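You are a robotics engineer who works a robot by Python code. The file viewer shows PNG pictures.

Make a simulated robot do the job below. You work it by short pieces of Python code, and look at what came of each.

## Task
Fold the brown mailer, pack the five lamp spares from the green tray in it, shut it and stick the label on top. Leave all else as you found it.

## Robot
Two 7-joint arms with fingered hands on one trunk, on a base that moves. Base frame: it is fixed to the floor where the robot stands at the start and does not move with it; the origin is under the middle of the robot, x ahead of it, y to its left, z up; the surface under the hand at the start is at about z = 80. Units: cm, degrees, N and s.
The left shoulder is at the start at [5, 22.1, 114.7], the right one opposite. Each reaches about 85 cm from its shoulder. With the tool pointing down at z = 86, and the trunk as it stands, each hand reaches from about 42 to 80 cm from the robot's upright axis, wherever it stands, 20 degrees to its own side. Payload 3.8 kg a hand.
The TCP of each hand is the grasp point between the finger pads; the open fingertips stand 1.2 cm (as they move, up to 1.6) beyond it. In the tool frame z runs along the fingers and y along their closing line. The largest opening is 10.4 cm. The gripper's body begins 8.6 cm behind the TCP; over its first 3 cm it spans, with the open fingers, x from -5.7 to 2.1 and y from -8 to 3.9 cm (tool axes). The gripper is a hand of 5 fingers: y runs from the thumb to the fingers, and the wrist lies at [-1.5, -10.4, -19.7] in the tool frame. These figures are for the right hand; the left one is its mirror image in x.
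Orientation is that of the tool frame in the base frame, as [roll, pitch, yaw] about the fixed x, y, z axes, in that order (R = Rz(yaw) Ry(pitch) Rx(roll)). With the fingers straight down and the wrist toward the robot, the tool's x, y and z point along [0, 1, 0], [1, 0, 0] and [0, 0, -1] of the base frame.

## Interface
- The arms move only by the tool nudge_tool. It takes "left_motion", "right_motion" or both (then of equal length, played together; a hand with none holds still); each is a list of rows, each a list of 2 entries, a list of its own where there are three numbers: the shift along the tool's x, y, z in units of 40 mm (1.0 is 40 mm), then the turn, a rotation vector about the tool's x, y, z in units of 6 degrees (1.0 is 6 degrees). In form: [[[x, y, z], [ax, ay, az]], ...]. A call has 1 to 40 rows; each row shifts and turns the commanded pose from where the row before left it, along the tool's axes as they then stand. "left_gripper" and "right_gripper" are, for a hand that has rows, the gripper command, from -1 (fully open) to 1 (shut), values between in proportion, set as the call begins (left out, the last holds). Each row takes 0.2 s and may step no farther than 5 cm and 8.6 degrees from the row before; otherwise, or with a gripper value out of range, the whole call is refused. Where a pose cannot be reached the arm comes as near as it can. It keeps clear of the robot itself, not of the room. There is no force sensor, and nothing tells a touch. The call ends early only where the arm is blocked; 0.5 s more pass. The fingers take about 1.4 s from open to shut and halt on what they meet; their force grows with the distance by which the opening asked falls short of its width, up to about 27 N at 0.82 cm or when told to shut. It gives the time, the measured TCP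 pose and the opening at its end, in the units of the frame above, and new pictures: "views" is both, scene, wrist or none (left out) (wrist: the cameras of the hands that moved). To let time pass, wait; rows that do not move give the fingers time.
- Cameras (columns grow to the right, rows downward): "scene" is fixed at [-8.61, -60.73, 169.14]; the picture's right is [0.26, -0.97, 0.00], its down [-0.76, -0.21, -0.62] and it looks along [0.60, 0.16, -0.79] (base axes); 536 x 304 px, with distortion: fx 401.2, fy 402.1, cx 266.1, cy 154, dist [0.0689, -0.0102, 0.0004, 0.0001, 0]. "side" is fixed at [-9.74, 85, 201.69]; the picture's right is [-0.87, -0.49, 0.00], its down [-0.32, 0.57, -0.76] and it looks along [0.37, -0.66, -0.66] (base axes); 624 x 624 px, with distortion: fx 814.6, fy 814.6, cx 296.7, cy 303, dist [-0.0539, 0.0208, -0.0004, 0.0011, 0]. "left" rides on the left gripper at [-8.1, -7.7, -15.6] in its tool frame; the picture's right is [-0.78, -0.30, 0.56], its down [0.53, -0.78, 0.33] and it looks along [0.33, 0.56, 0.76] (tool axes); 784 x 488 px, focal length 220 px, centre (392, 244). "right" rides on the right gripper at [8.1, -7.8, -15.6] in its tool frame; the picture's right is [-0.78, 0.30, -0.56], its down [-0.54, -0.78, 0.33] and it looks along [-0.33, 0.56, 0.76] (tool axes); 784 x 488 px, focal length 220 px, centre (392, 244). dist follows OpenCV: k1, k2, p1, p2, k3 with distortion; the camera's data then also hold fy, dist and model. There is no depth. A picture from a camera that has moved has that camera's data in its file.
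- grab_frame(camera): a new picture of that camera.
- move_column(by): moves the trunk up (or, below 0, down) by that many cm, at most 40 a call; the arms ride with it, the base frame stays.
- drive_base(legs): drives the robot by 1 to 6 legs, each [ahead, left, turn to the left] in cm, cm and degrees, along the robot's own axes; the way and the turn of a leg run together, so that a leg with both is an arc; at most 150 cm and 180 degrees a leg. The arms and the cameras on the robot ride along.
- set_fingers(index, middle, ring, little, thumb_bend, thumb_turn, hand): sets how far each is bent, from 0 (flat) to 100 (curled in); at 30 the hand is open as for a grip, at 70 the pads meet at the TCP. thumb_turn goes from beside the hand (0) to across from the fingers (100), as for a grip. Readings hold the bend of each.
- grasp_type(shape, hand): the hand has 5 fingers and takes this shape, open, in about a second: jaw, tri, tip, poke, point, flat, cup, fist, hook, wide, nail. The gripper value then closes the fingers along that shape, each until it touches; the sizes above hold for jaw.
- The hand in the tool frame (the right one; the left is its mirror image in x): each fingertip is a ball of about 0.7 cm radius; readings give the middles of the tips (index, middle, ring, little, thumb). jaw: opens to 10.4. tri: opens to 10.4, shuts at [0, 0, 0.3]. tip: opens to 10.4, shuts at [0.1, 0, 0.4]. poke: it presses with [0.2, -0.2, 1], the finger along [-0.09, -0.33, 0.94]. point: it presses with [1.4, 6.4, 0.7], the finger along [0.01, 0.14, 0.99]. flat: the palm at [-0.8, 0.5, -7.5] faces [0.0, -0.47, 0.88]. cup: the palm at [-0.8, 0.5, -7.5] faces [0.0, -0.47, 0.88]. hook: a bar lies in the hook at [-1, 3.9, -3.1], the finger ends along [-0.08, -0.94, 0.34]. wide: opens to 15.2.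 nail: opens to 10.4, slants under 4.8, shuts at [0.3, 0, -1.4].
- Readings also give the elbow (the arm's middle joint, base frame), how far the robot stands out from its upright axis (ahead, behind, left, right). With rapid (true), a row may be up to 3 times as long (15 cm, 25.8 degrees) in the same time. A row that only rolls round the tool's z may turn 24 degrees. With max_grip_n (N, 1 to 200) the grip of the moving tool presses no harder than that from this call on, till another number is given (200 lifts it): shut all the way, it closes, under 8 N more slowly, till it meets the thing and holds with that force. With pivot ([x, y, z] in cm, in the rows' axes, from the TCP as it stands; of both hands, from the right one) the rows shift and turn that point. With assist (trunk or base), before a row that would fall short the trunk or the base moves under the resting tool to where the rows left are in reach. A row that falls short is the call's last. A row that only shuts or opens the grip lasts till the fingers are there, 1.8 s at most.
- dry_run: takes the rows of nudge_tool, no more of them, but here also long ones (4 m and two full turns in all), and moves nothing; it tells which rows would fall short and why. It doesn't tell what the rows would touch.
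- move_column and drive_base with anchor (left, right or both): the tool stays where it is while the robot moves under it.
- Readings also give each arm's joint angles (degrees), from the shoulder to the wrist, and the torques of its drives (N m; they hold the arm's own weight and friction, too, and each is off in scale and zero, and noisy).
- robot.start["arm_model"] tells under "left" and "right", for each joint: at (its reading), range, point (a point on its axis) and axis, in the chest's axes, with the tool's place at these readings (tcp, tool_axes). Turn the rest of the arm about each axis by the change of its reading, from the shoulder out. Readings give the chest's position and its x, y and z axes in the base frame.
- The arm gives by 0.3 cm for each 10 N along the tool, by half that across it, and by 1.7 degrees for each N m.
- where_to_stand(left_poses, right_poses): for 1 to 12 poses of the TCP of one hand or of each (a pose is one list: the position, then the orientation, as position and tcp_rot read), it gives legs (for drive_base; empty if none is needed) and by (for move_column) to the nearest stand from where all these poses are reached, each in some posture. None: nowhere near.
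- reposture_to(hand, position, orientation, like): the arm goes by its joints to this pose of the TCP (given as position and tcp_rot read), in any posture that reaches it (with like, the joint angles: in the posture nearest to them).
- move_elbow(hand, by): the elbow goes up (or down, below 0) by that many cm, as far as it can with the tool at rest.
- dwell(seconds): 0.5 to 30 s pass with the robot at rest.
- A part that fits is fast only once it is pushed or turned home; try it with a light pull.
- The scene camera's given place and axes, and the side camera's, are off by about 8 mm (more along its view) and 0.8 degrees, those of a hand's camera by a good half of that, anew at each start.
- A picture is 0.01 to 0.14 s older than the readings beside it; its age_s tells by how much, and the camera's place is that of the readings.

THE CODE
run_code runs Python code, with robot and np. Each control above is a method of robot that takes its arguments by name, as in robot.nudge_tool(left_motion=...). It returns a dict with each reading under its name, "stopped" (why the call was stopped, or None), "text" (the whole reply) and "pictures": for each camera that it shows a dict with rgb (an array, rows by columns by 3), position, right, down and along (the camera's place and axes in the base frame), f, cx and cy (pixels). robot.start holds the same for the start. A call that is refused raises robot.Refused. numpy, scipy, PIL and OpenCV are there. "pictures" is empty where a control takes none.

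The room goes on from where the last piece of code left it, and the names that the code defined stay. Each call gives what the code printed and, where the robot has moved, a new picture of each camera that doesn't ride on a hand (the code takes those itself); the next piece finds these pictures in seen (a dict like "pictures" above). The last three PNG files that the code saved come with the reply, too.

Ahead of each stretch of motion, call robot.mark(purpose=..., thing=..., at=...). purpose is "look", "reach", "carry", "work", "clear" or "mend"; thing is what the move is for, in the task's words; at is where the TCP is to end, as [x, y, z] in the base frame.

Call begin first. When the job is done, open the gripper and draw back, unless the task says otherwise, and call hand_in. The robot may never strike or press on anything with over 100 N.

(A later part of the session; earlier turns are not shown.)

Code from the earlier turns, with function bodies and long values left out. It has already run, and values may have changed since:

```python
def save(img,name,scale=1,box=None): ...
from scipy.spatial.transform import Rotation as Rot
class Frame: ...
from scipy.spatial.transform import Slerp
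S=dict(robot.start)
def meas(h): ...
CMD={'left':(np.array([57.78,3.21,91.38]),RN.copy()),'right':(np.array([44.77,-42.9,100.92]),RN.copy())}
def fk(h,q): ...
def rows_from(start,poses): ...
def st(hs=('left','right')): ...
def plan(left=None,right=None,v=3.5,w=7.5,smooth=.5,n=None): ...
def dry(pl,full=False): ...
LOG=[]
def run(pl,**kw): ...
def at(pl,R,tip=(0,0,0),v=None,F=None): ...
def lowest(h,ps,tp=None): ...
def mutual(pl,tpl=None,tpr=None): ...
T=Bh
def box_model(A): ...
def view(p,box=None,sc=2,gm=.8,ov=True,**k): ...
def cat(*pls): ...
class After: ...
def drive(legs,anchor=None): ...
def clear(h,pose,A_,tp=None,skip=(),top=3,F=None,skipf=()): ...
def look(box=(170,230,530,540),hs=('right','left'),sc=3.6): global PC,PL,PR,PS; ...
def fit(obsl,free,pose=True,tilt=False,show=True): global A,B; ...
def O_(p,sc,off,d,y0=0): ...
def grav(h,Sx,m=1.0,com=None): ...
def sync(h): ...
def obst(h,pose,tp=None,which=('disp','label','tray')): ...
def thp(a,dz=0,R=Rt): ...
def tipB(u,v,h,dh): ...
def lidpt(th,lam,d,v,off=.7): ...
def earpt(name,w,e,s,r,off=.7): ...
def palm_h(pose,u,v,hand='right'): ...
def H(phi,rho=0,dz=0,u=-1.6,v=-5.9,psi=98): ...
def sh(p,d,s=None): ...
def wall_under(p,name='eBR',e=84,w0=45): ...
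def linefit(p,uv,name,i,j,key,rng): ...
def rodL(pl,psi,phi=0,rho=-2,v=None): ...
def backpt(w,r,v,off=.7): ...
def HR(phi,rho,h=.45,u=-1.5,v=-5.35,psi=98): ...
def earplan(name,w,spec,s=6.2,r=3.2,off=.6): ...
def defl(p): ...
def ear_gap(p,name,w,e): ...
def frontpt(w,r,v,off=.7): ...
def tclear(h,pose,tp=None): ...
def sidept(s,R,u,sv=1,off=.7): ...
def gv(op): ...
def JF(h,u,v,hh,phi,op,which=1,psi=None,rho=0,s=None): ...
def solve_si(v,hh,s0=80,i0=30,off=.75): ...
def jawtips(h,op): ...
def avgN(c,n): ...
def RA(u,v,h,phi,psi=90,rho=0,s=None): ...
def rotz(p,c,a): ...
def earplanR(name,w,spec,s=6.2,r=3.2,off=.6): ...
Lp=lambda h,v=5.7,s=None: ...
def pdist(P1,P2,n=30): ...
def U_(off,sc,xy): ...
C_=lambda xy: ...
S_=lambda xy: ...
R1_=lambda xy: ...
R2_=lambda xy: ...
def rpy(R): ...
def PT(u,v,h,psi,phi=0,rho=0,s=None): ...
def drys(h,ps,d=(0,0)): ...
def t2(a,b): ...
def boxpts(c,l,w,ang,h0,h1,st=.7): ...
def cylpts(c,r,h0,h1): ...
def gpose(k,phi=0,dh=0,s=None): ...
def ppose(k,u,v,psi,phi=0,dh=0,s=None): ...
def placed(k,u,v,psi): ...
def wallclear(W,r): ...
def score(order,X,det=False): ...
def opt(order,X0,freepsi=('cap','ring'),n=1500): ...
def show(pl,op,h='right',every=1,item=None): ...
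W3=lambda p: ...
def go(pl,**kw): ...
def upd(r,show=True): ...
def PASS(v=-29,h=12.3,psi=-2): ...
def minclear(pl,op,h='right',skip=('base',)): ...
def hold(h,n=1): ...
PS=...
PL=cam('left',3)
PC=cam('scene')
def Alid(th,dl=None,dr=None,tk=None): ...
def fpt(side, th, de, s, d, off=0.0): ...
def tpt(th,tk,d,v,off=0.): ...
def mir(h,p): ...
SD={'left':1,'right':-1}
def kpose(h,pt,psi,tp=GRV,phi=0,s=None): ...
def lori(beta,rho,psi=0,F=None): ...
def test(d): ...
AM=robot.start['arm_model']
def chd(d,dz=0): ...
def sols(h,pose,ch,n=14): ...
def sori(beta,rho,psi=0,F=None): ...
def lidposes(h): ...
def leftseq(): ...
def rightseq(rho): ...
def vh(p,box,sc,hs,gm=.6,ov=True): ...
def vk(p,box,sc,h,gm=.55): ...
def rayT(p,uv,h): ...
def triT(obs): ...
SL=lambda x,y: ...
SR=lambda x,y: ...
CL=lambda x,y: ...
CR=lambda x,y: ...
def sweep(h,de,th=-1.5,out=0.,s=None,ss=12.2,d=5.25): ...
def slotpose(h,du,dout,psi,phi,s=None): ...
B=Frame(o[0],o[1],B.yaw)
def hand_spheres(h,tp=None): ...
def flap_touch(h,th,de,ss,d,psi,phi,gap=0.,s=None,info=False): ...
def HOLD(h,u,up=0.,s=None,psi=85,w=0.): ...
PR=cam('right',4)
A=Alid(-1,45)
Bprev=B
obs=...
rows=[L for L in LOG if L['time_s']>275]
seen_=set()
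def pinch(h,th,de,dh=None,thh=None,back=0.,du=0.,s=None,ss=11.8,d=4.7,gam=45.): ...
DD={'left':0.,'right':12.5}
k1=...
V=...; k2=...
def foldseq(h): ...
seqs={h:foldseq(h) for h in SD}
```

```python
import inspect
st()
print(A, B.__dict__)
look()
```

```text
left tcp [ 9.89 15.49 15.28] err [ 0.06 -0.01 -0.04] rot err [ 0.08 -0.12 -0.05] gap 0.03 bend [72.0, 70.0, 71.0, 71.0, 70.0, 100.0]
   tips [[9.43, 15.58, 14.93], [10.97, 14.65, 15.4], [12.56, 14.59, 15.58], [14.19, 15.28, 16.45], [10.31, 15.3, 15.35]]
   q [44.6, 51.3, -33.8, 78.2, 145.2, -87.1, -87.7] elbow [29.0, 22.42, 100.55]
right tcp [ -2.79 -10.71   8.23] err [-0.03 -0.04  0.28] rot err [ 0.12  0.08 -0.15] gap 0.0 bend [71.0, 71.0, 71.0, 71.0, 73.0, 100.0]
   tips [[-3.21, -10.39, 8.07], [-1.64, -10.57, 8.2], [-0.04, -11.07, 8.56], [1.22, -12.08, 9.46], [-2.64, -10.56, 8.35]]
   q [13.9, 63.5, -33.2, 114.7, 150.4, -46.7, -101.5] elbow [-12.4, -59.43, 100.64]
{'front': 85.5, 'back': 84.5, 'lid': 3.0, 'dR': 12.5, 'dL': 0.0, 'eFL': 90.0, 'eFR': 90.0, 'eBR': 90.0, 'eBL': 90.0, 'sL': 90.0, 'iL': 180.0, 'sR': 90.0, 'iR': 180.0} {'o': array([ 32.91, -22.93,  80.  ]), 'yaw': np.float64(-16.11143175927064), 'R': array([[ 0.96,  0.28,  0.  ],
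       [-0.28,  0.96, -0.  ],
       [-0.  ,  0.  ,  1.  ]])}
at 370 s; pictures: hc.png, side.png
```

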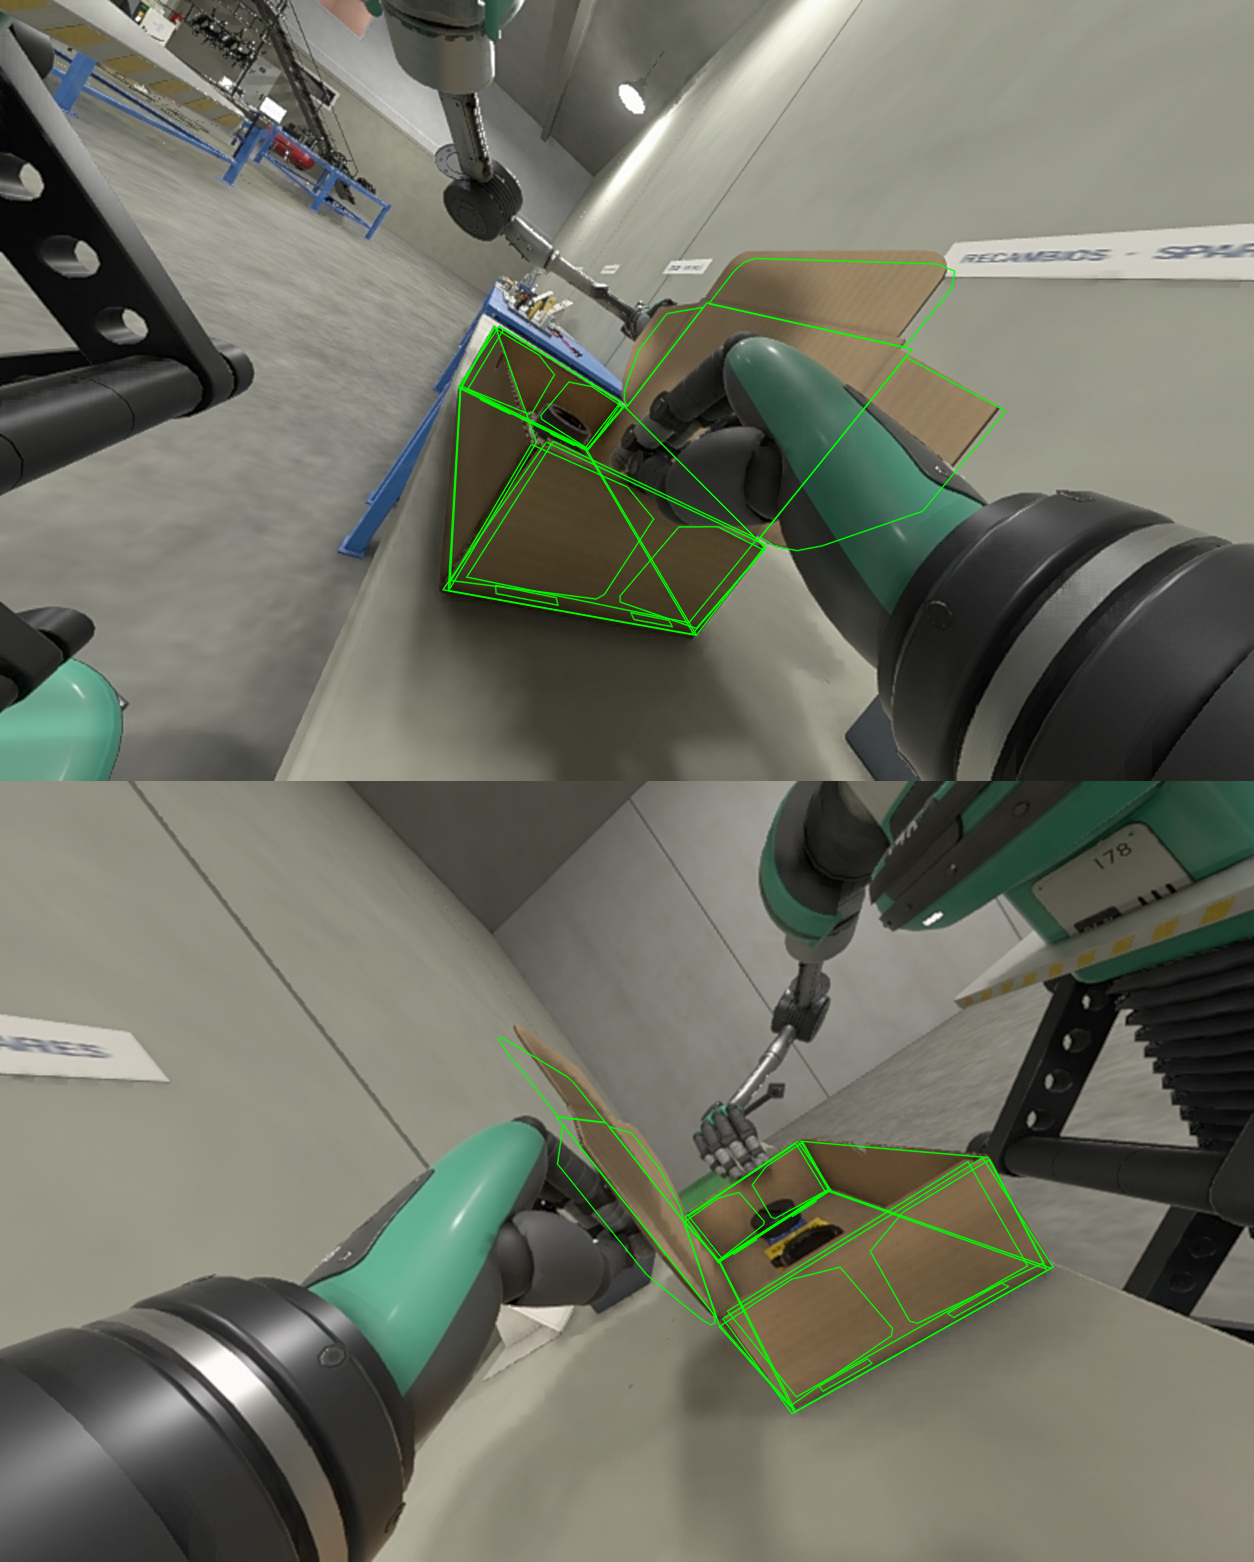

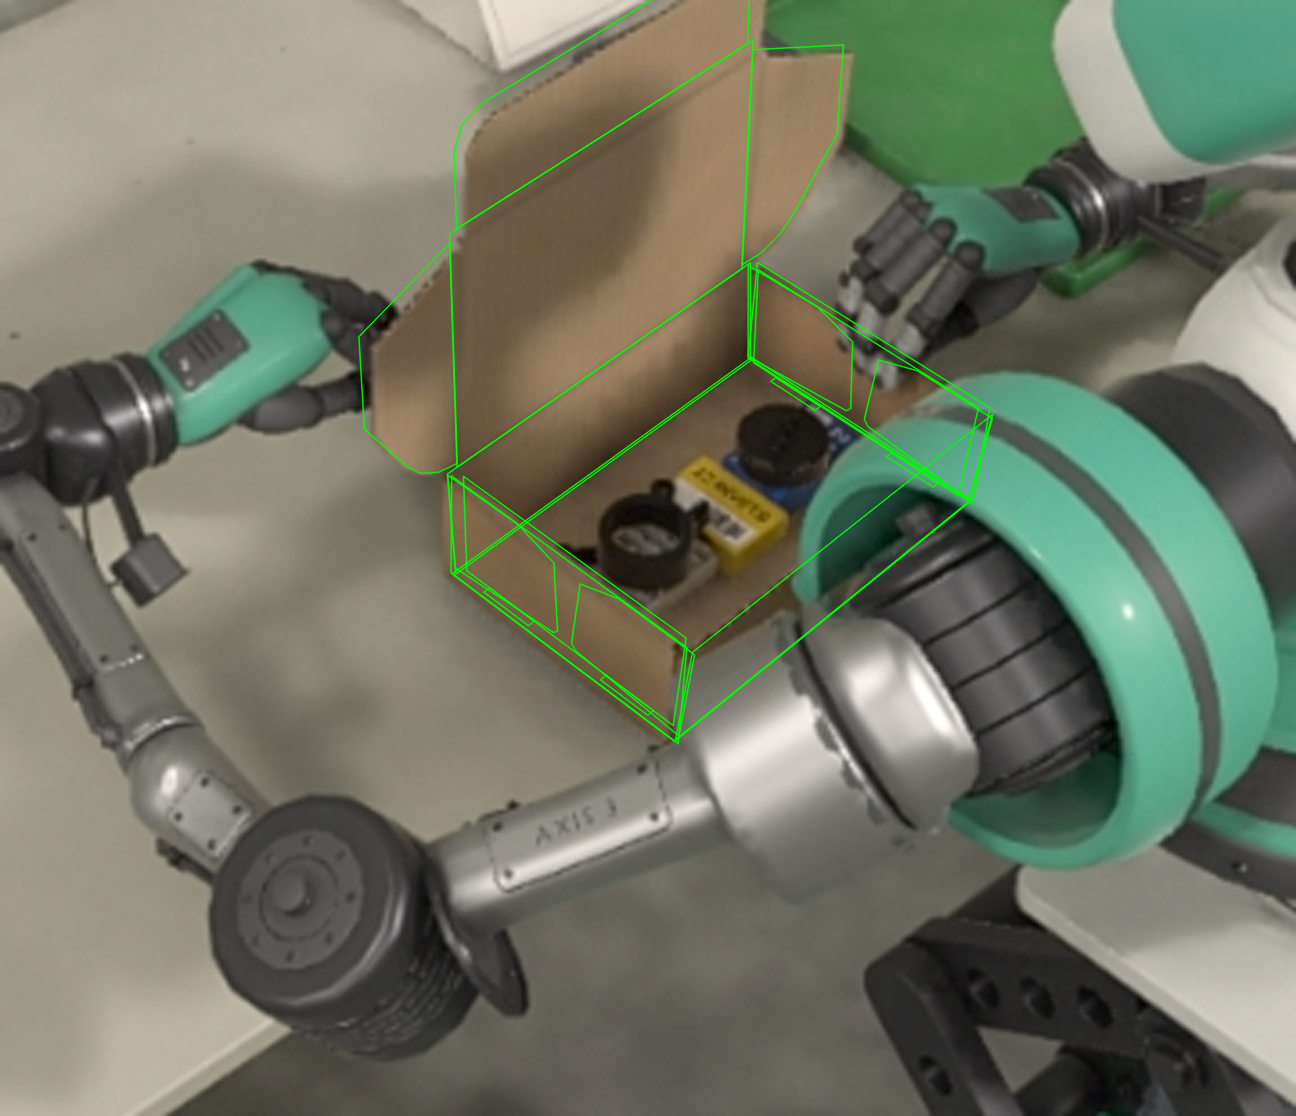

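```python
for nm,pl in (('k1',k1),('k2',k2)):
    for h in pl:
        print(nm,h,len(pl[h]))
        for p in pl[h]: print('   ',B.l(p[0]).round(1), (B.R.T@p[1])[:,2].round(2),(B.R.T@p[1])[:,1].round(2))
print({h:B.l(V[h][0]) for h in V},DD)
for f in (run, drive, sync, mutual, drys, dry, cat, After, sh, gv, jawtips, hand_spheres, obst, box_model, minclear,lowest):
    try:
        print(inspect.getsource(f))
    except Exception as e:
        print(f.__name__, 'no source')
```

```text
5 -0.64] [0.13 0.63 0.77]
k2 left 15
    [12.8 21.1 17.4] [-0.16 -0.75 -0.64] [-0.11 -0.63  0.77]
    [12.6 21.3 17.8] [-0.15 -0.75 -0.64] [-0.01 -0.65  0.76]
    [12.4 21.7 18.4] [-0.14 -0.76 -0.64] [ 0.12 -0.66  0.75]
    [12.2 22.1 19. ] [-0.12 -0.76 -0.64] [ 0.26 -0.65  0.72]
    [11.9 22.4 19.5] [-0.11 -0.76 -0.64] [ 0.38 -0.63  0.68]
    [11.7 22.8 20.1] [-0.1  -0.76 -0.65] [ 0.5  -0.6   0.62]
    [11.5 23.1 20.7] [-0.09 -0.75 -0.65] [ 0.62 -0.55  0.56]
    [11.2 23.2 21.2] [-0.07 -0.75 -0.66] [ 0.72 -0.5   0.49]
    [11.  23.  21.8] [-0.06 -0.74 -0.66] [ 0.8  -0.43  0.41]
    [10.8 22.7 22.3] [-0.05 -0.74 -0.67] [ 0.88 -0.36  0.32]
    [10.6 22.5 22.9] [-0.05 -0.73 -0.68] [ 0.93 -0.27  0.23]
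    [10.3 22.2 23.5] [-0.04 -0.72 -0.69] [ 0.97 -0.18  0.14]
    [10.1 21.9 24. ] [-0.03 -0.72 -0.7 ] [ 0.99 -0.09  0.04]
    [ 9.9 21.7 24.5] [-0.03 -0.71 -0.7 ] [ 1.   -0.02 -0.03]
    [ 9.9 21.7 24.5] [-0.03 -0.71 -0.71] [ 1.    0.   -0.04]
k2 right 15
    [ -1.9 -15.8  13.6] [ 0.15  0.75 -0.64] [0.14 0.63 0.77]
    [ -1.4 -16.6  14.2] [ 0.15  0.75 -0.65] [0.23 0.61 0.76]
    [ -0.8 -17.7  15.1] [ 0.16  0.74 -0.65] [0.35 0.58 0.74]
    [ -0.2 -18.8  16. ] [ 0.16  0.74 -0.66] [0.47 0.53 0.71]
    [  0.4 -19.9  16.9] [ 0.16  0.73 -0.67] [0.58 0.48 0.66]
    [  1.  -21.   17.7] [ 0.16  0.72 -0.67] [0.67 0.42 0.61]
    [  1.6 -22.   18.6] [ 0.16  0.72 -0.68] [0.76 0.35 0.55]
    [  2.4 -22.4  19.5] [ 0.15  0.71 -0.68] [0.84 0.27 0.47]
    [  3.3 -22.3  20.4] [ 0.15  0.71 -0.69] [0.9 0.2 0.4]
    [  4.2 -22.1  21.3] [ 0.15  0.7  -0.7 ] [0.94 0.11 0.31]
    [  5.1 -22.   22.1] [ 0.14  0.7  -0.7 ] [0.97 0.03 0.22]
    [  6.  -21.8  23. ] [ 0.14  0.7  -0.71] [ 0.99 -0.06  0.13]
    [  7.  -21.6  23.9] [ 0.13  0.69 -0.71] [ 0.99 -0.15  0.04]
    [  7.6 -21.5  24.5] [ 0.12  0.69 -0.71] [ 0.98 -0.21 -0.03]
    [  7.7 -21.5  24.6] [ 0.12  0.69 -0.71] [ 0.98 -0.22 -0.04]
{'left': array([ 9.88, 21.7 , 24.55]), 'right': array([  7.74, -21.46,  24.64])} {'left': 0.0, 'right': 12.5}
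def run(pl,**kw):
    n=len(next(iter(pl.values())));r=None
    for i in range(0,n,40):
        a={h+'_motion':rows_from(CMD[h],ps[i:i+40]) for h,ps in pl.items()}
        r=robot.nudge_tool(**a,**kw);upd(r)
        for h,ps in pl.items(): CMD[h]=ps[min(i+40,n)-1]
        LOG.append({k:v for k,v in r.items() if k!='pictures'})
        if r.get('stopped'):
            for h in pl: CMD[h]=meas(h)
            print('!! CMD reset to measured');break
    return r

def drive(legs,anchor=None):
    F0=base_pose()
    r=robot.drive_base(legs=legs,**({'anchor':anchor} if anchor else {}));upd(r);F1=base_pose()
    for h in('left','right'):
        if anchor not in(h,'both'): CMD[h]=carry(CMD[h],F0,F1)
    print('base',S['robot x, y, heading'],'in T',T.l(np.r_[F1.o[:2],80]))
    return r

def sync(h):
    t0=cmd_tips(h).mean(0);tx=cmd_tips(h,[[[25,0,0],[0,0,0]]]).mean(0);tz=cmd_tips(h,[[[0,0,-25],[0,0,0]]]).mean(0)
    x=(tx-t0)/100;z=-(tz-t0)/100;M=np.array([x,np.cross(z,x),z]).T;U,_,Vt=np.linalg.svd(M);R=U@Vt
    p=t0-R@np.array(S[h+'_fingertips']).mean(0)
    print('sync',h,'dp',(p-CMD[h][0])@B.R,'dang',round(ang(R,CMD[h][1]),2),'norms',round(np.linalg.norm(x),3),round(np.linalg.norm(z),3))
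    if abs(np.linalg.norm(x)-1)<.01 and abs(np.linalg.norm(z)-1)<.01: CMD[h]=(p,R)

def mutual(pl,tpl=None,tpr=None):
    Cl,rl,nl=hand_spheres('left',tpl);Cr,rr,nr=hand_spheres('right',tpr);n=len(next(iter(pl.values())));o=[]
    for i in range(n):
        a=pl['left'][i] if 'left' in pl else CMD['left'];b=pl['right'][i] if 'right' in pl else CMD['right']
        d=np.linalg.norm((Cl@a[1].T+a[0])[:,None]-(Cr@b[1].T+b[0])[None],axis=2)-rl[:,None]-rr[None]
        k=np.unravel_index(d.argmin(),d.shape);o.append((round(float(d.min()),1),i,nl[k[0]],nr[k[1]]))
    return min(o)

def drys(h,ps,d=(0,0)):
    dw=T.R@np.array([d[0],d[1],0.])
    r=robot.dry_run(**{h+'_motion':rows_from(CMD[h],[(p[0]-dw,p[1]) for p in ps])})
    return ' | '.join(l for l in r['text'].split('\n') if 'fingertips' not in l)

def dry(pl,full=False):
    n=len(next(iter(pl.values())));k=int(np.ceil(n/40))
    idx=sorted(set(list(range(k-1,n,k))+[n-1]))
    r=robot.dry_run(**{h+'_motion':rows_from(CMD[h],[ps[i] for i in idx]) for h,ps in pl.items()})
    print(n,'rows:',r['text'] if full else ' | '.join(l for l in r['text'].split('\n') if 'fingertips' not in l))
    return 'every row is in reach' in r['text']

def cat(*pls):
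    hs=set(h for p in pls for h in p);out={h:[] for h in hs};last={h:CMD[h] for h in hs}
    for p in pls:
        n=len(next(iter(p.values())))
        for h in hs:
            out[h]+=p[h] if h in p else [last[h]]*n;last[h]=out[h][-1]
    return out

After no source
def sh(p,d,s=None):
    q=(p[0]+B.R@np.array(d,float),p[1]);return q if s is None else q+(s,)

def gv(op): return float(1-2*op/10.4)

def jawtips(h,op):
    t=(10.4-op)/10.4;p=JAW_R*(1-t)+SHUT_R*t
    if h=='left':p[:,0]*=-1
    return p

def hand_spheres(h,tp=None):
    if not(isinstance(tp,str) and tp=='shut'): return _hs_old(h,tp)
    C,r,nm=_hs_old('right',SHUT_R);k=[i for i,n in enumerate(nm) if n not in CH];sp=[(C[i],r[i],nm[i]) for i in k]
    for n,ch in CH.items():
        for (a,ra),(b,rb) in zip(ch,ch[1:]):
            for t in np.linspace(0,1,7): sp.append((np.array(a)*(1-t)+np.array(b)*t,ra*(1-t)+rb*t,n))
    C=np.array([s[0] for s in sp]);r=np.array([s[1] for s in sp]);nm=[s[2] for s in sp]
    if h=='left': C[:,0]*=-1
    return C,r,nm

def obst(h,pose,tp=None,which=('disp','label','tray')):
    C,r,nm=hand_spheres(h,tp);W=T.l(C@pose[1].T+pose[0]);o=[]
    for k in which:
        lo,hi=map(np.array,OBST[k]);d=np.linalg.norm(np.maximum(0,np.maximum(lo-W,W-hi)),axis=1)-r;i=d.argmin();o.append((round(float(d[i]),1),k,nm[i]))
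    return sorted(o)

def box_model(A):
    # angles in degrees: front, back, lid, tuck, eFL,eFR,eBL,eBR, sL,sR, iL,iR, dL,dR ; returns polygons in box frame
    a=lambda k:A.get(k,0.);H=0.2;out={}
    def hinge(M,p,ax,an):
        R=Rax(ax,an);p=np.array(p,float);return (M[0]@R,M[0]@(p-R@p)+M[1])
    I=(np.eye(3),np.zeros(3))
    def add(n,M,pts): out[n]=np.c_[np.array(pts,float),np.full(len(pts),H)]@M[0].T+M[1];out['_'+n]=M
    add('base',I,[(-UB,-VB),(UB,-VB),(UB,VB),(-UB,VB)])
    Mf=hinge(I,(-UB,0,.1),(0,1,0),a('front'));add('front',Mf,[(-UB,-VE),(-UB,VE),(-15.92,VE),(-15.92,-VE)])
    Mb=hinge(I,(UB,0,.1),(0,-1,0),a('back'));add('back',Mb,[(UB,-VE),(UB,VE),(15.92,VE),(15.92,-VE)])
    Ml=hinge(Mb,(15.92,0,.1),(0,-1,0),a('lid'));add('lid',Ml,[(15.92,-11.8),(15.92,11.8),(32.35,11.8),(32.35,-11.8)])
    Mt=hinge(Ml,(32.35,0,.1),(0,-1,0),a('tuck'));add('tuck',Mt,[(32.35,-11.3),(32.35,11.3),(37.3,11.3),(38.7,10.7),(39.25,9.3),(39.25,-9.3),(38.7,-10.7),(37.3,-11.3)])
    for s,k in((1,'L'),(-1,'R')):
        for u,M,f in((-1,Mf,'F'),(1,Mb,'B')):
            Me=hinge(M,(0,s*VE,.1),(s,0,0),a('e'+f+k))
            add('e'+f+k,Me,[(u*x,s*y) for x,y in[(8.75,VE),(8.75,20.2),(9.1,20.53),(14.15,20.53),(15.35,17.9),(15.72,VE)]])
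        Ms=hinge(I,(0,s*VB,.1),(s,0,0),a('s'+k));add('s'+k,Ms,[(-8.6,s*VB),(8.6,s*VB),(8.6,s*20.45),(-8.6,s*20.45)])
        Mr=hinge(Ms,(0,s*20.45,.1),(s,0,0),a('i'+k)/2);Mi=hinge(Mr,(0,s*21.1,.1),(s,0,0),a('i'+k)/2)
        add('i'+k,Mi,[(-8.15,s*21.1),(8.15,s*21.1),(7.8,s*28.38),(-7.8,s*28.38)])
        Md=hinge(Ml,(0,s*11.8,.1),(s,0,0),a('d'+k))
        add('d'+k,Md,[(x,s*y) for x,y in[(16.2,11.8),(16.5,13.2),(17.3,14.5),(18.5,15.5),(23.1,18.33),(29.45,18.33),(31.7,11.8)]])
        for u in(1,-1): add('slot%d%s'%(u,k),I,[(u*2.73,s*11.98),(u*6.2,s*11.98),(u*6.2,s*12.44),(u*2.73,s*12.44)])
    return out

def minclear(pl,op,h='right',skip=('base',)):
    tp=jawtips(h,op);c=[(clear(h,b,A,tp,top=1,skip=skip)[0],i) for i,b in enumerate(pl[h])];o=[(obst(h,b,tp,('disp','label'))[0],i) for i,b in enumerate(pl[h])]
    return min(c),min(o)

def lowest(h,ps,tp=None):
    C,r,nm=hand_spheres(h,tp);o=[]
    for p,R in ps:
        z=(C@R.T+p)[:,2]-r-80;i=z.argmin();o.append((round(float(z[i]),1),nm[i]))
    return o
at 370 s; pictures: none, as the robot has not moved
```

```python
robot.mark(purpose='reach',thing='the two dust flaps of the mailer lid',at=[round(float(x),1) for x in V['right'][0]])
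r=go(k1)
print(r['stopped'])
r=go(k2,left_gripper=gv(4.5),right_gripper=gv(4.5))
print(r['stopped']);st()
look(box=(200,130,500,420),sc=4.2)
```

```text
None
None
left tcp [ 9.9  21.64 24.68] err [ 0.02 -0.06  0.13] rot err [-0.05 -0.17 -0.32] gap 4.49 bend [53.0, 53.0, 53.0, 53.0, 53.0, 100.0]
   tips [[12.97, 20.9, 24.7], [12.7, 22.06, 23.46], [12.82, 23.51, 22.64], [13.03, 25.39, 22.42], [6.84, 21.53, 24.54]]
   q [-21.9, 80.5, 40.0, 122.6, 101.5, -49.9, 44.8] elbow [19.42, 34.2, 110.75]
right tcp [  7.67 -21.54  24.64] err [-0.07 -0.08  0.  ] rot err [0.03 0.13 0.14] gap 4.36 bend [53.0, 53.0, 53.0, 53.0, 55.0, 100.0]
   tips [[10.59, -21.41, 24.58], [10.42, -22.68, 23.43], [10.03, -24.08, 22.67], [9.92, -25.9, 22.43], [4.83, -20.62, 24.52]]
   q [-38.0, 95.3, 51.4, 127.3, 90.1, -38.7, 68.2] elbow [-13.17, -62.67, 116.87]
at 375 s; pictures: scene, side, hc.png, side.png
```

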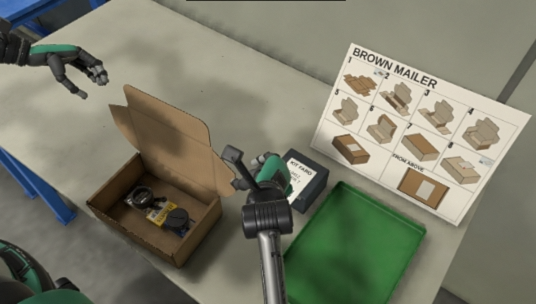

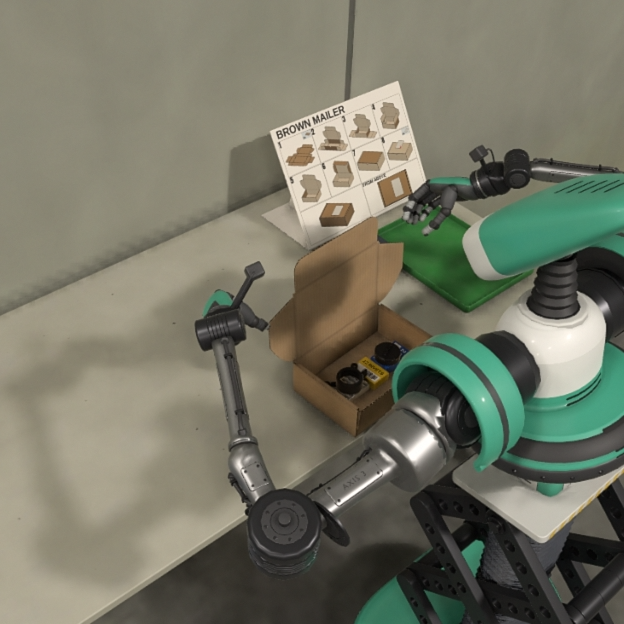

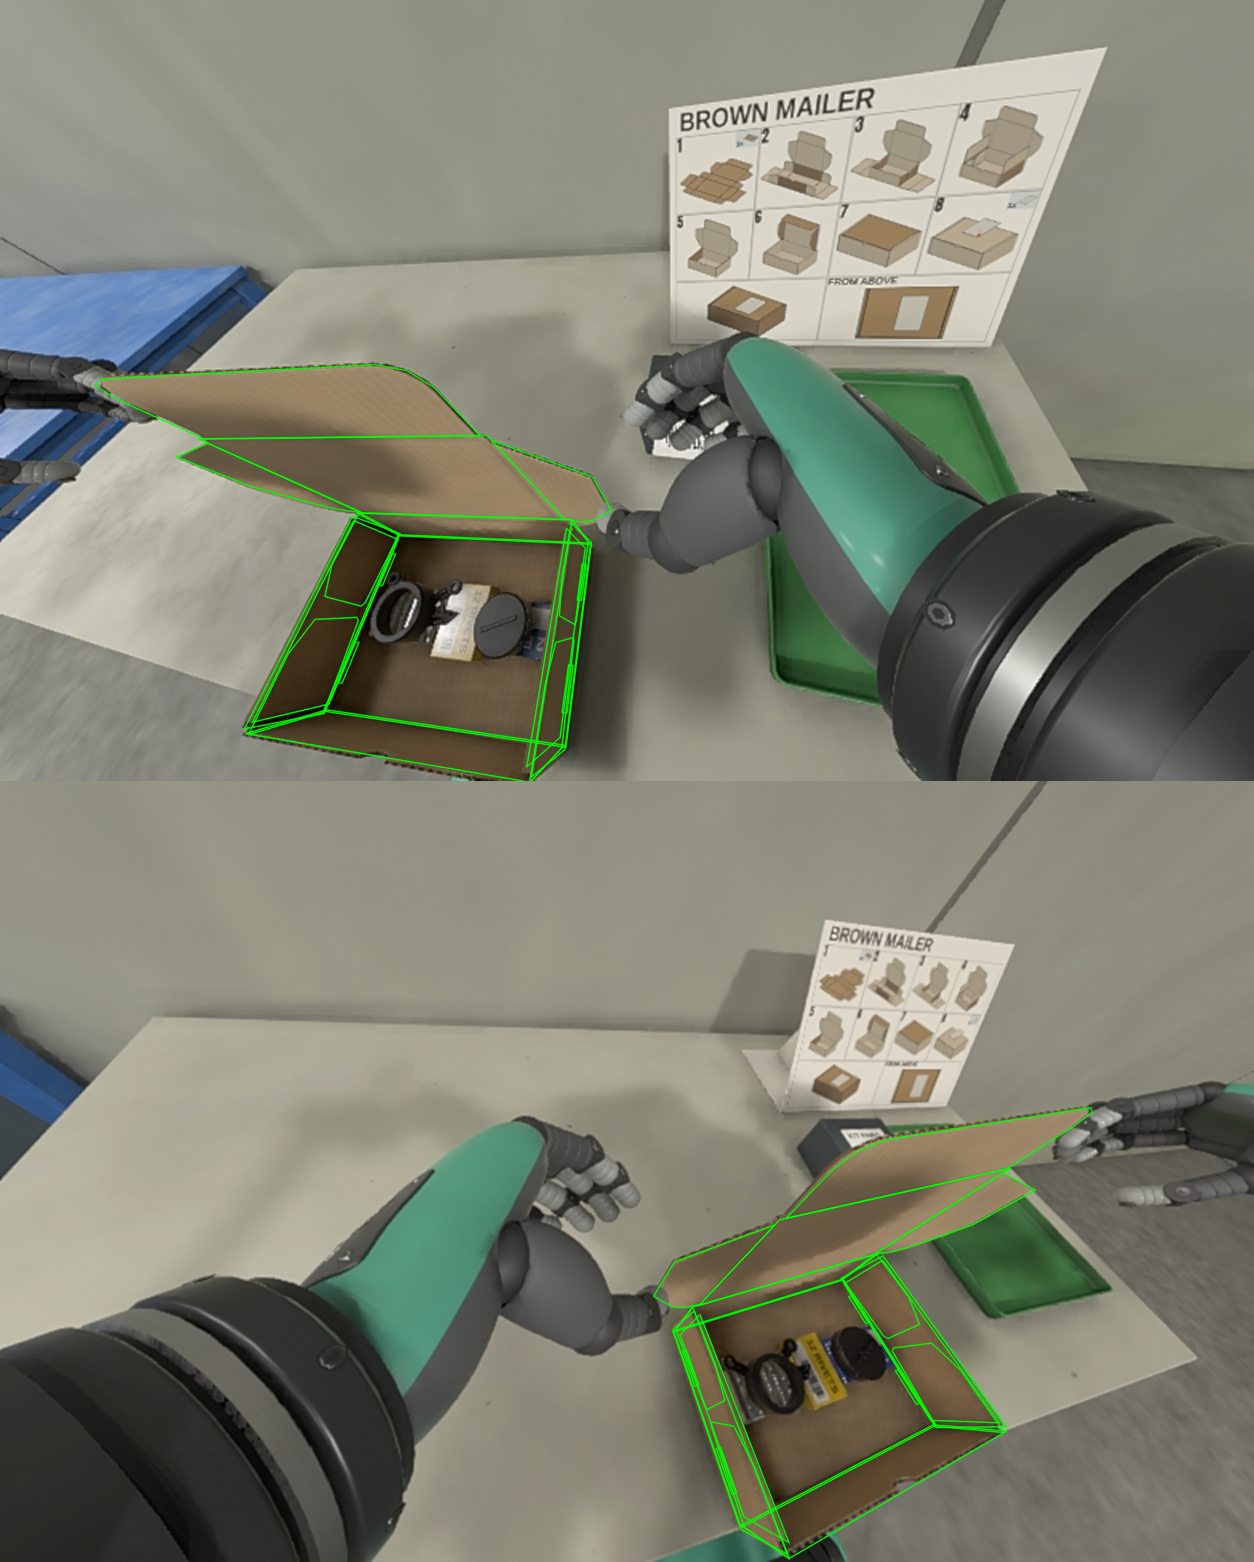

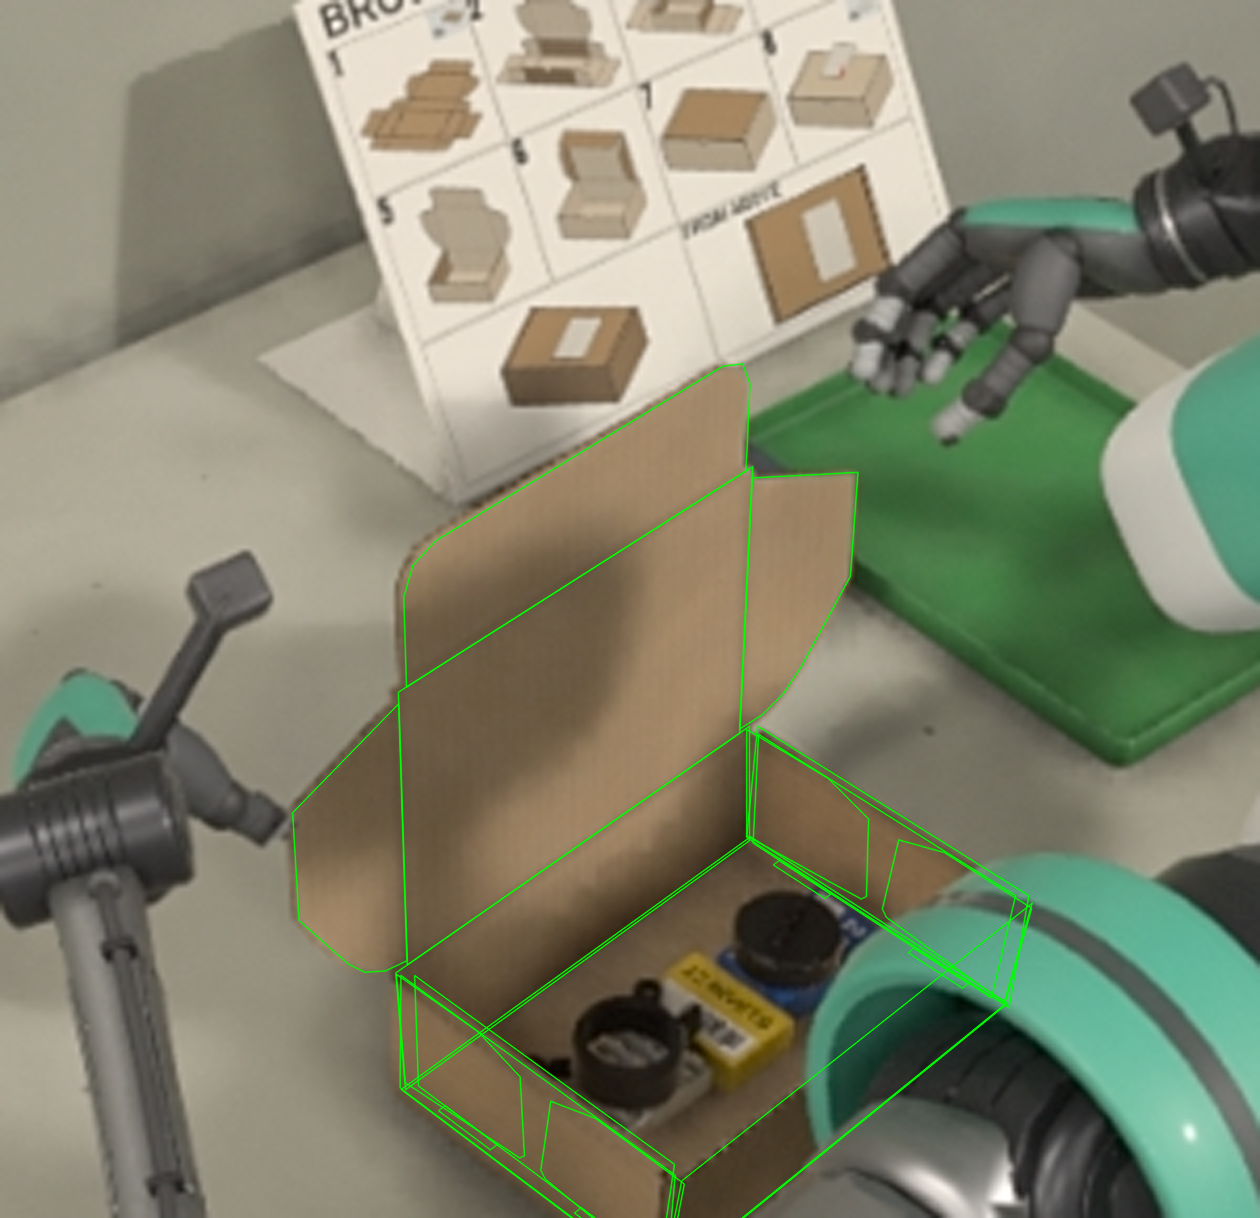

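```python
for d in (0,-4,-7,-9,-11):
    for h in ('left','right'):
        print(d,h,drys(h,[V[h]]+foldseq(h),(d,0))[:400])
```

```text
0 left left hand would fall short: row 4, 5, 6, 7, 8, 9 (row 4: joint 4 at its end (1 is at the shoulder); short by 1.3 cm and 12.0 degrees; the last pose is in reach with the trunk moved by 5.0 cm; with assist the robot looks for a place from which the rows are in reach)
0 right right hand would fall short: row 7, 8, 9 (row 7: joint 1, 7 at its end (1 is at the shoulder); short by 4.0 cm and 5.0 degrees; another posture of the arm reaches the last pose; with assist the robot looks for a place from which the rows are in reach)
-4 left every row is in reach
-4 right right hand would fall short: row 7, 8, 9 (row 7: joint 1, 7 at its end (1 is at the shoulder); short by 2.3 cm and 3.0 degrees; another posture of the arm reaches the last pose; with assist the robot looks for a place from which the rows are in reach)
-7 left every row is in reach
-7 right right hand would fall short: row 7, 8, 9 (row 7: joint 1, 7 at its end (1 is at the shoulder); short by 1.0 cm and 1.0 degrees; another posture of the arm reaches the last pose; with assist the robot looks for a place from which the rows are in reach)
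-9 left every row is in reach
-9 right right hand would fall short: row 8, 9 (row 8: joint 1, 2, 7 at its end (1 is at the shoulder); short by 4.7 cm and 6.0 degrees; another posture of the arm reaches the last pose; with assist the robot looks for a place from which the rows are in reach)
-11 left every row is in reach
-11 right right hand would fall short: row 8, 9 (row 8: joint 1, 2, 7 at its end (1 is at the shoulder); short by 4.2 cm and 6.0 degrees; another posture of the arm reaches the last pose; with assist the robot looks for a place from which the rows are in reach)
at 375 s; pictures: scene, side
```

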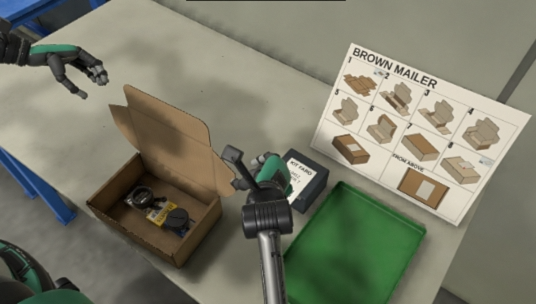

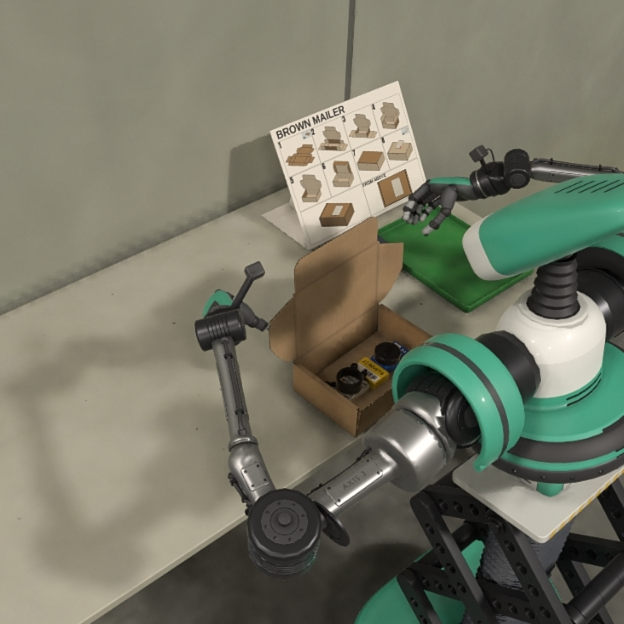

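```python
def swivels(h,pose,ch,q0):
    # follow the self-motion both ways from an IK solution
    c,Rc=ch;p=Rc.T@(pose[0]-c);R=Rc.T@pose[1];rg=np.array(AM[h]['range'])
    def solve(q):
        for it in range(30):
            pp,RR,pts,axs=fk(h,q);e=np.r_[p-pp,20*Rot.from_matrix(R@RR.T).as_rotvec()]
            J=np.vstack([np.cross(axs,pp-pts).T,20*axs.T])
            if np.linalg.norm(e)<.01:break
            dq=np.degrees(J.T@np.linalg.solve(J@J.T+.1*np.eye(6),e));m=abs(dq).max();q=q+dq*min(1,15/m)
        return q,J,pts,np.linalg.norm(e)
    q,J,pts,e=solve(np.array(q0,float));out=[]
    for sg in(1,-1):
        qq=q.copy();JJ=J;pp=pts;nprev=None;o=[]
        for i in range(40):
            nv=np.linalg.svd(JJ)[2][-1]
            nv=nv*sg*np.sign(nv[0]) if nprev is None else nv*np.sign(nv@nprev)
            nprev=nv;qq,JJ,pp,e=solve(qq+nv*6)
            o.append(((pp[3]@Rc.T+c)[2],qq.copy(),min((qq-rg[:,0]).min(),(rg[:,1]-qq).min())))
        out=o[::-1]+out if sg>0 else out+o
    return out,q
for d in(-9,):
  for h in('right','left'):
    q0=S[h+'_joint angles']
    for i,ps in enumerate([V[h]]+foldseq(h)):
        o,q0=swivels(h,ps,chd((d,0)),q0)
        ok=[x for x in o if x[2]>3];b=max(o,key=lambda x:x[2])
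        print(h,d,i,'elbow z ok',round(min(x[0] for x in ok),1),round(max(x[0] for x in ok),1),'best',round(b[0],1),b[1].round(0),round(b[2]))
        q0=b[1]
```

```text
right -9 0 elbow z ok 118.1 131.3 best 124.0 [-35. 117.  40. 107. 112. -25.  55.] 30
right -9 1 elbow z ok 119.3 130.6 best 124.3 [-44. 125.  41. 109.  91. -16.  78.] 22
right -9 2 elbow z ok 119.4 131.7 best 124.6 [-45. 127.  45. 116.  48. -35. 133.] 20
right -9 3 elbow z ok 120.3 131.2 best 123.8 [-51. 130.  54. 121.  43. -54. 147.] 15
right -9 4 elbow z ok 122.2 127.5 best 123.5 [-56. 138.  61. 121.  45. -72. 159.] 9
Traceback (most recent call last):
  File "code230", line 27, in <module>
    print(h,d,i,'elbow z ok',round(min(x[0] for x in ok),1),round(max(x[0] for x in ok),1),'best',round(b[0],1),b[1].round(0),round(b[2]))
                                   ~~~^^^^^^^^^^^^^^^^^^
ValueError: min() iterable argument is empty
at 375 s; pictures: none, as the robot has not moved
```

```python
def allik(h,pose,ch,N=60,seed=0):
    c,Rc=ch;p=Rc.T@(pose[0]-c);R=Rc.T@pose[1];rg=np.array(AM[h]['range']);rs=np.random.RandomState(seed);out=[]
    for k in range(N):
        q=rg[:,0]+(rg[:,1]-rg[:,0])*rs.rand(7)
        for it in range(40):
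            pp,RR,pts,axs=fk(h,q);e=np.r_[p-pp,20*Rot.from_matrix(R@RR.T).as_rotvec()]
            if np.linalg.norm(e)<.05:break
            J=np.vstack([np.cross(axs,pp-pts).T,20*axs.T])
            dq=np.degrees(J.T@np.linalg.solve(J@J.T+.5*np.eye(6),e));m=abs(dq).max();q=np.clip(q+dq*min(1,25/m),rg[:,0],rg[:,1])
        if np.linalg.norm(e)<.05: out.append((round(float((pts[3]@Rc.T+c)[2]),1),q.round(0),round(float(min((q-rg[:,0]).min(),(rg[:,1]-q).min())))))
    return sorted(out,key=lambda t:t[0])
h='right';seq=[V[h]]+foldseq(h)
for i in (0,1,5,8):
    print('pose',i)
    last=-9
    for o in allik(h,seq[i],chd((-9,0)),80):
        if o[0]-last>1.5 and o[2]>2: print('   ',o);last=o[0]
```

```text
pose 0
    (93.1, array([  44.,    9.,   10.,  107.,   39., -100.,   35.]), 15)
    (96.1, array([  43.,   32.,   -5.,  107., -122.,   84., -131.]), 31)
    (99.8, array([ 46.,  45., -15., 107.,  67., -73.,  54.]), 37)
    (101.6, array([ 48.,  50., -20., 108.,  70., -69.,  56.]), 36)
    (103.7, array([  52.,   55.,  -26.,  107., -106.,   64., -123.]), 37)
    (109.6, array([ 69.,  66., -50., 107.,  83., -52.,  60.]), 37)
    (114.6, array([ 96.,  71., -82., 107.,  91., -43.,  61.]), 37)
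    (119.7, array([ 127.,   69., -118.,  107.,  100.,  -33.,   59.]), 29)
    (122.4, array([ 139.,   65., -133.,  107.,  107.,  -28.,   57.]), 14)
    (124.1, array([-35., 117.,  40., 107., 112., -25.,  54.]), 30)
    (127.5, array([-27., 124.,  27., 107., 127., -18.,  45.]), 23)
    (130.0, array([-22., 130.,  20., 107., 146., -14.,  30.]), 17)
pose 1
    (90.8, array([ 37.,   8.,   2., 109.,  37., -90.,  38.]), 25)
    (93.0, array([  38.,   25.,   -8.,  109., -131.,   80., -132.]), 33)
    (95.6, array([ 40.,  35., -16., 109.,  55., -72.,  54.]), 35)
    (100.3, array([ 47.,  48., -29., 109.,  63., -62.,  61.]), 35)
    (101.9, array([  51.,   51.,  -34.,  109., -115.,   59., -117.]), 35)
    (108.3, array([ 70.,  61., -59., 109.,  72., -46.,  69.]), 35)
    (115.5, array([103.,  65., -98., 109.,  80., -33.,  74.]), 35)
    (118.5, array([ 117.,   63., -114.,  109.,   83.,  -27.,   76.]), 33)
    (120.2, array([ 123.,   61., -122.,  109.,   85.,  -24.,   77.]), 25)
    (123.3, array([ -46.,  123.,   44.,  109.,  -91.,   18., -102.]), 20)
    (126.5, array([-38., 129.,  33., 109.,  96., -11.,  77.]), 18)
    (128.6, array([ -34.,  134.,   27.,  109.,  -74.,    6., -110.]), 13)
    (130.2, array([ -32.,  138.,   22.,  109.,  -42.,    3., -138.]), 9)
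    (131.9, array([-29., 143.,  18., 109.,  56.,   4., 128.]), 4)
pose 5
    (89.5, array([ 32., -10., -25., 117., 145.,  98., -94.]), 13)
    (91.1, array([ 40.,   5., -33., 117., 159., 106., -80.]), 5)
    (94.1, array([  48.,   16.,  -42.,  117.,   -9., -109.,  112.]), 6)
    (96.1, array([  53.,   20.,  -46.,  117.,   -2., -109.,  118.]), 6)
    (99.0, array([  60.,   26.,  -53.,  117.,    6., -109.,  126.]), 6)
    (100.7, array([  64.,   28.,  -57.,  117.,   10., -109.,  130.]), 6)
    (121.2, array([ 115.,   34., -109.,  117., -134.,   89.,  -15.]), 26)
    (131.7, array([ 140.,   20., -134.,  117., -119.,   70.,   -1.]), 13)
pose 8
    (85.4, array([ -1.,   5., -34., 130., 129.,  71., -69.]), 14)
    (87.7, array([-13., -15., -27., 130., 123.,  54., -83.]), 8)
    (91.2, array([ 30.,  33., -59., 130., 148.,  96., -42.]), 14)
    (94.4, array([ 41.,  38., -70., 130., 155., 100., -34.]), 9)
    (96.9, array([  50.,   40.,  -78.,  130.,  -20., -103.,  152.]), 12)
    (119.5, array([ 112.,   23., -133.,  130., -157.,  101.,   23.]), 7)
    (121.1, array([ 116.,   20., -136.,  130., -154.,  100.,   27.]), 10)
at 375 s; pictures: none, as the robot has not moved
```

```python
def drys3(h,ps,d=(0,0,0)):
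    dw=T.R@np.array([d[0],d[1],d[2]*1.])
    r=robot.dry_run(**{h+'_motion':rows_from(CMD[h],[(p[0]-dw,p[1]) for p in ps])})
    return ' | '.join(l for l in r['text'].split('\n') if 'fingertips' not in l)
for dz in (0,4,8,12):
  for du in (-3,-6,-9):
    for dv in (0,4):
        print(du,dv,dz,[drys3(h,[V[h]]+foldseq(h),(du,dv,dz))[:130].replace('hand would fall short','X') for h in('left','right')])
```

```text
-3 0 0 ['left X: row 8 (row 8: joint 4 at its end (1 is at the shoulder); short by 1.9 cm and 2.0 degrees; another post', 'right X: row 7, 8, 9 (row 7: joint 1, 7 at its end (1 is at the shoulder); short by 2.7 cm and 3.0 degrees; an']
-3 4 0 ['every row is in reach', 'right X: row 7, 8, 9 (row 7: joint 1, 7 at its end (1 is at the shoulder); short by 0.9 cm and 1.0 degrees; an']
-6 0 0 ['every row is in reach', 'right X: row 7, 8, 9 (row 7: joint 1, 7 at its end (1 is at the shoulder); short by 1.5 cm and 2.0 degrees; an']
-6 4 0 ['every row is in reach', 'right X: row 8, 9 (row 8: joint 1, 7 at its end (1 is at the shoulder); short by 4.4 cm and 6.0 degrees; anoth']
-9 0 0 ['every row is in reach', 'right X: row 8, 9 (row 8: joint 1, 2, 7 at its end (1 is at the shoulder); short by 4.7 cm and 6.0 degrees; an']
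-9 4 0 ['every row is in reach', 'right X: row 8, 9 (row 8: joint 1, 7 at its end (1 is at the shoulder); short by 3.5 cm and 5.0 degrees; anoth']
-3 0 4 ['every row is in reach', 'right X: row 6, 7, 8, 9 (row 6: joint 1, 7 at its end (1 is at the shoulder); short by 0.6 cm and 3.0 degrees;']
-3 4 4 ['every row is in reach', 'right X: row 7, 8, 9 (row 7: joint 1, 7 at its end (1 is at the shoulder); short by 3.2 cm and 4.0 degrees; an']
-6 0 4 ['every row is in reach', 'right X: row 7, 8, 9 (row 7: joint 1, 2, 7 at its end (1 is at the shoulder); short by 3.7 cm and 5.0 degrees;']
-6 4 4 ['every row is in reach', 'right X: row 7, 8, 9 (row 7: joint 1, 7 at its end (1 is at the shoulder); short by 2.3 cm and 3.0 degrees; an']
-9 0 4 ['every row is in reach', 'right X: row 7, 8, 9 (row 7: joint 1, 2, 7 at its end (1 is at the shoulder); short by 2.4 cm and 3.0 degrees;']
-9 4 4 ['every row is in reach', 'right X: row 7, 8, 9 (row 7: joint 1, 7 at its end (1 is at the shoulder); short by 1.5 cm and 2.0 degrees; an']
-3 0 8 ['every row is in reach', 'right X: row 6, 7, 8, 9 (row 6: joint 1, 7 at its end (1 is at the shoulder); short by 1.9 cm and 9.0 degrees;']
-3 4 8 ['every row is in reach', 'right X: row 6, 7, 8, 9 (row 6: joint 1, 7 at its end (1 is at the shoulder); short by 1.0 cm and 5.0 degrees;']
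-6 0 8 ['every row is in reach', 'right X: row 6, 7, 8, 9 (row 6: joint 1, 7 at its end (1 is at the shoulder); short by 1.3 cm and 6.0 degrees;']
-6 4 8 ['every row is in reach', 'right X: row 6, 7, 8, 9 (row 6: joint 1, 7 at its end (1 is at the shoulder); short by 0.6 cm and 3.0 degrees;']
-9 0 8 ['every row is in reach', 'right X: row 6, 7, 8, 9 (row 6: joint 1, 2, 7 at its end (1 is at the shoulder); short by 1.1 cm and 5.0 degre']
-9 4 8 ['every row is in reach', 'right X: row 7, 8, 9 (row 7: joint 1, 7 at its end (1 is at the shoulder); short by 4.0 cm and 5.0 degrees; an']
-3 0 12 ['every row is in reach', 'right X: row 5, 6, 7, 8, 9 (row 5: joint 1, 7 at its end (1 is at the shoulder); short by 0.8 cm and 5.0 degre']
-3 4 12 ['every row is in reach', 'right X: row 6, 7, 8, 9 (row 6: joint 1, 7 at its end (1 is at the shoulder); short by 2.4 cm and 11.0 degrees']
-6 0 12 ['every row is in reach', 'right X: row 5, 6, 7, 8, 9 (row 5: joint 1, 7 at its end (1 is at the shoulder); short by 0.5 cm and 3.0 degre']
-6 4 12 ['every row is in reach', 'right X: row 6, 7, 8, 9 (row 6: joint 1, 7 at its end (1 is at the shoulder); short by 2.1 cm and 10.0 degrees']
-9 0 12 ['every row is in reach', 'right X: row 6, 7, 8, 9 (row 6: joint 1, 7 at its end (1 is at the shoulder); short by 2.5 cm and 12.0 degrees']
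-9 4 12 ['every row is in reach', 'right X: row 4, 5, 6, 7, 8, 9 (row 4: joint 2, 5 at its end (1 is at the shoulder); short by 1.4 cm and 14.0 d']
at 375 s; pictures: scene, side
```

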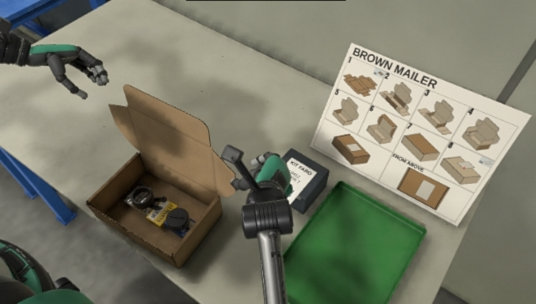

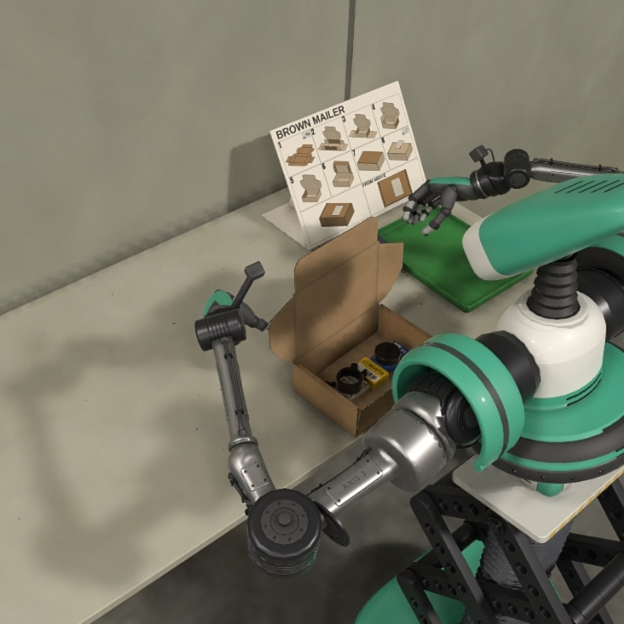

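```python
robot.mark(purpose='reach',thing='the two dust flaps of the mailer lid',at=[round(float(x),1) for x in V['right'][0]])
r=robot.move_elbow(hand='right',by=-11);upd(r);st();sync('right')
for du in (-4,-6,-8,-10):
    print(du,[drys3(h,[V[h]]+foldseq(h),(du,0,0))[:130].replace('hand would fall short','X') for h in('left','right')])
```

```text
TEXT: right hand out of reach, approached as far as the arm can: row 1
left tcp [ 9.9  21.64 24.68] err [ 0.02 -0.06  0.13] rot err [-0.04 -0.31 -0.38] gap 4.49 bend [53.0, 53.0, 53.0, 53.0, 53.0, 100.0]
   tips [[12.97, 20.9, 24.7], [12.7, 22.06, 23.47], [12.83, 23.5, 22.65], [13.04, 25.38, 22.43], [6.84, 21.54, 24.54]]
   q [-22.1, 80.5, 40.2, 122.6, 101.7, -49.8, 44.5] elbow [19.42, 34.2, 110.75]
right tcp [  7.64 -21.57  24.63] err [-0.1  -0.1  -0.01] rot err [ 0.18 -0.06  0.2 ] gap 4.36 bend [53.0, 53.0, 53.0, 53.0, 55.0, 100.0]
   tips [[10.57, -21.44, 24.58], [10.4, -22.7, 23.43], [10.02, -24.1, 22.66], [9.91, -25.92, 22.41], [4.81, -20.65, 24.5]]
   q [-45.1, 94.8, 58.8, 127.4, 89.7, -39.4, 68.1] elbow [-12.99, -62.62, 116.65]
sync right dp [ 0.01 -0.06  0.03] dang 0.1 norms 1.0 1.0
-4 ['every row is in reach', 'right X: row 7, 8, 9 (row 7: joint 1, 7 at its end (1 is at the shoulder); short by 2.4 cm and 3.0 degrees; an']
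-6 ['every row is in reach', 'right X: row 7, 8, 9 (row 7: joint 1, 7 at its end (1 is at the shoulder); short by 1.5 cm and 2.0 degrees; an']
-8 ['every row is in reach', 'right X: row 7, 8, 9 (row 7: joint 1, 2, 7 at its end (1 is at the shoulder); short by 0.8 cm and 1.0 degrees;']
-10 ['every row is in reach', 'right X: row 8, 9 (row 8: joint 1, 2, 7 at its end (1 is at the shoulder); short by 4.6 cm and 6.0 degrees; an']
at 376 s; pictures: scene, side
```

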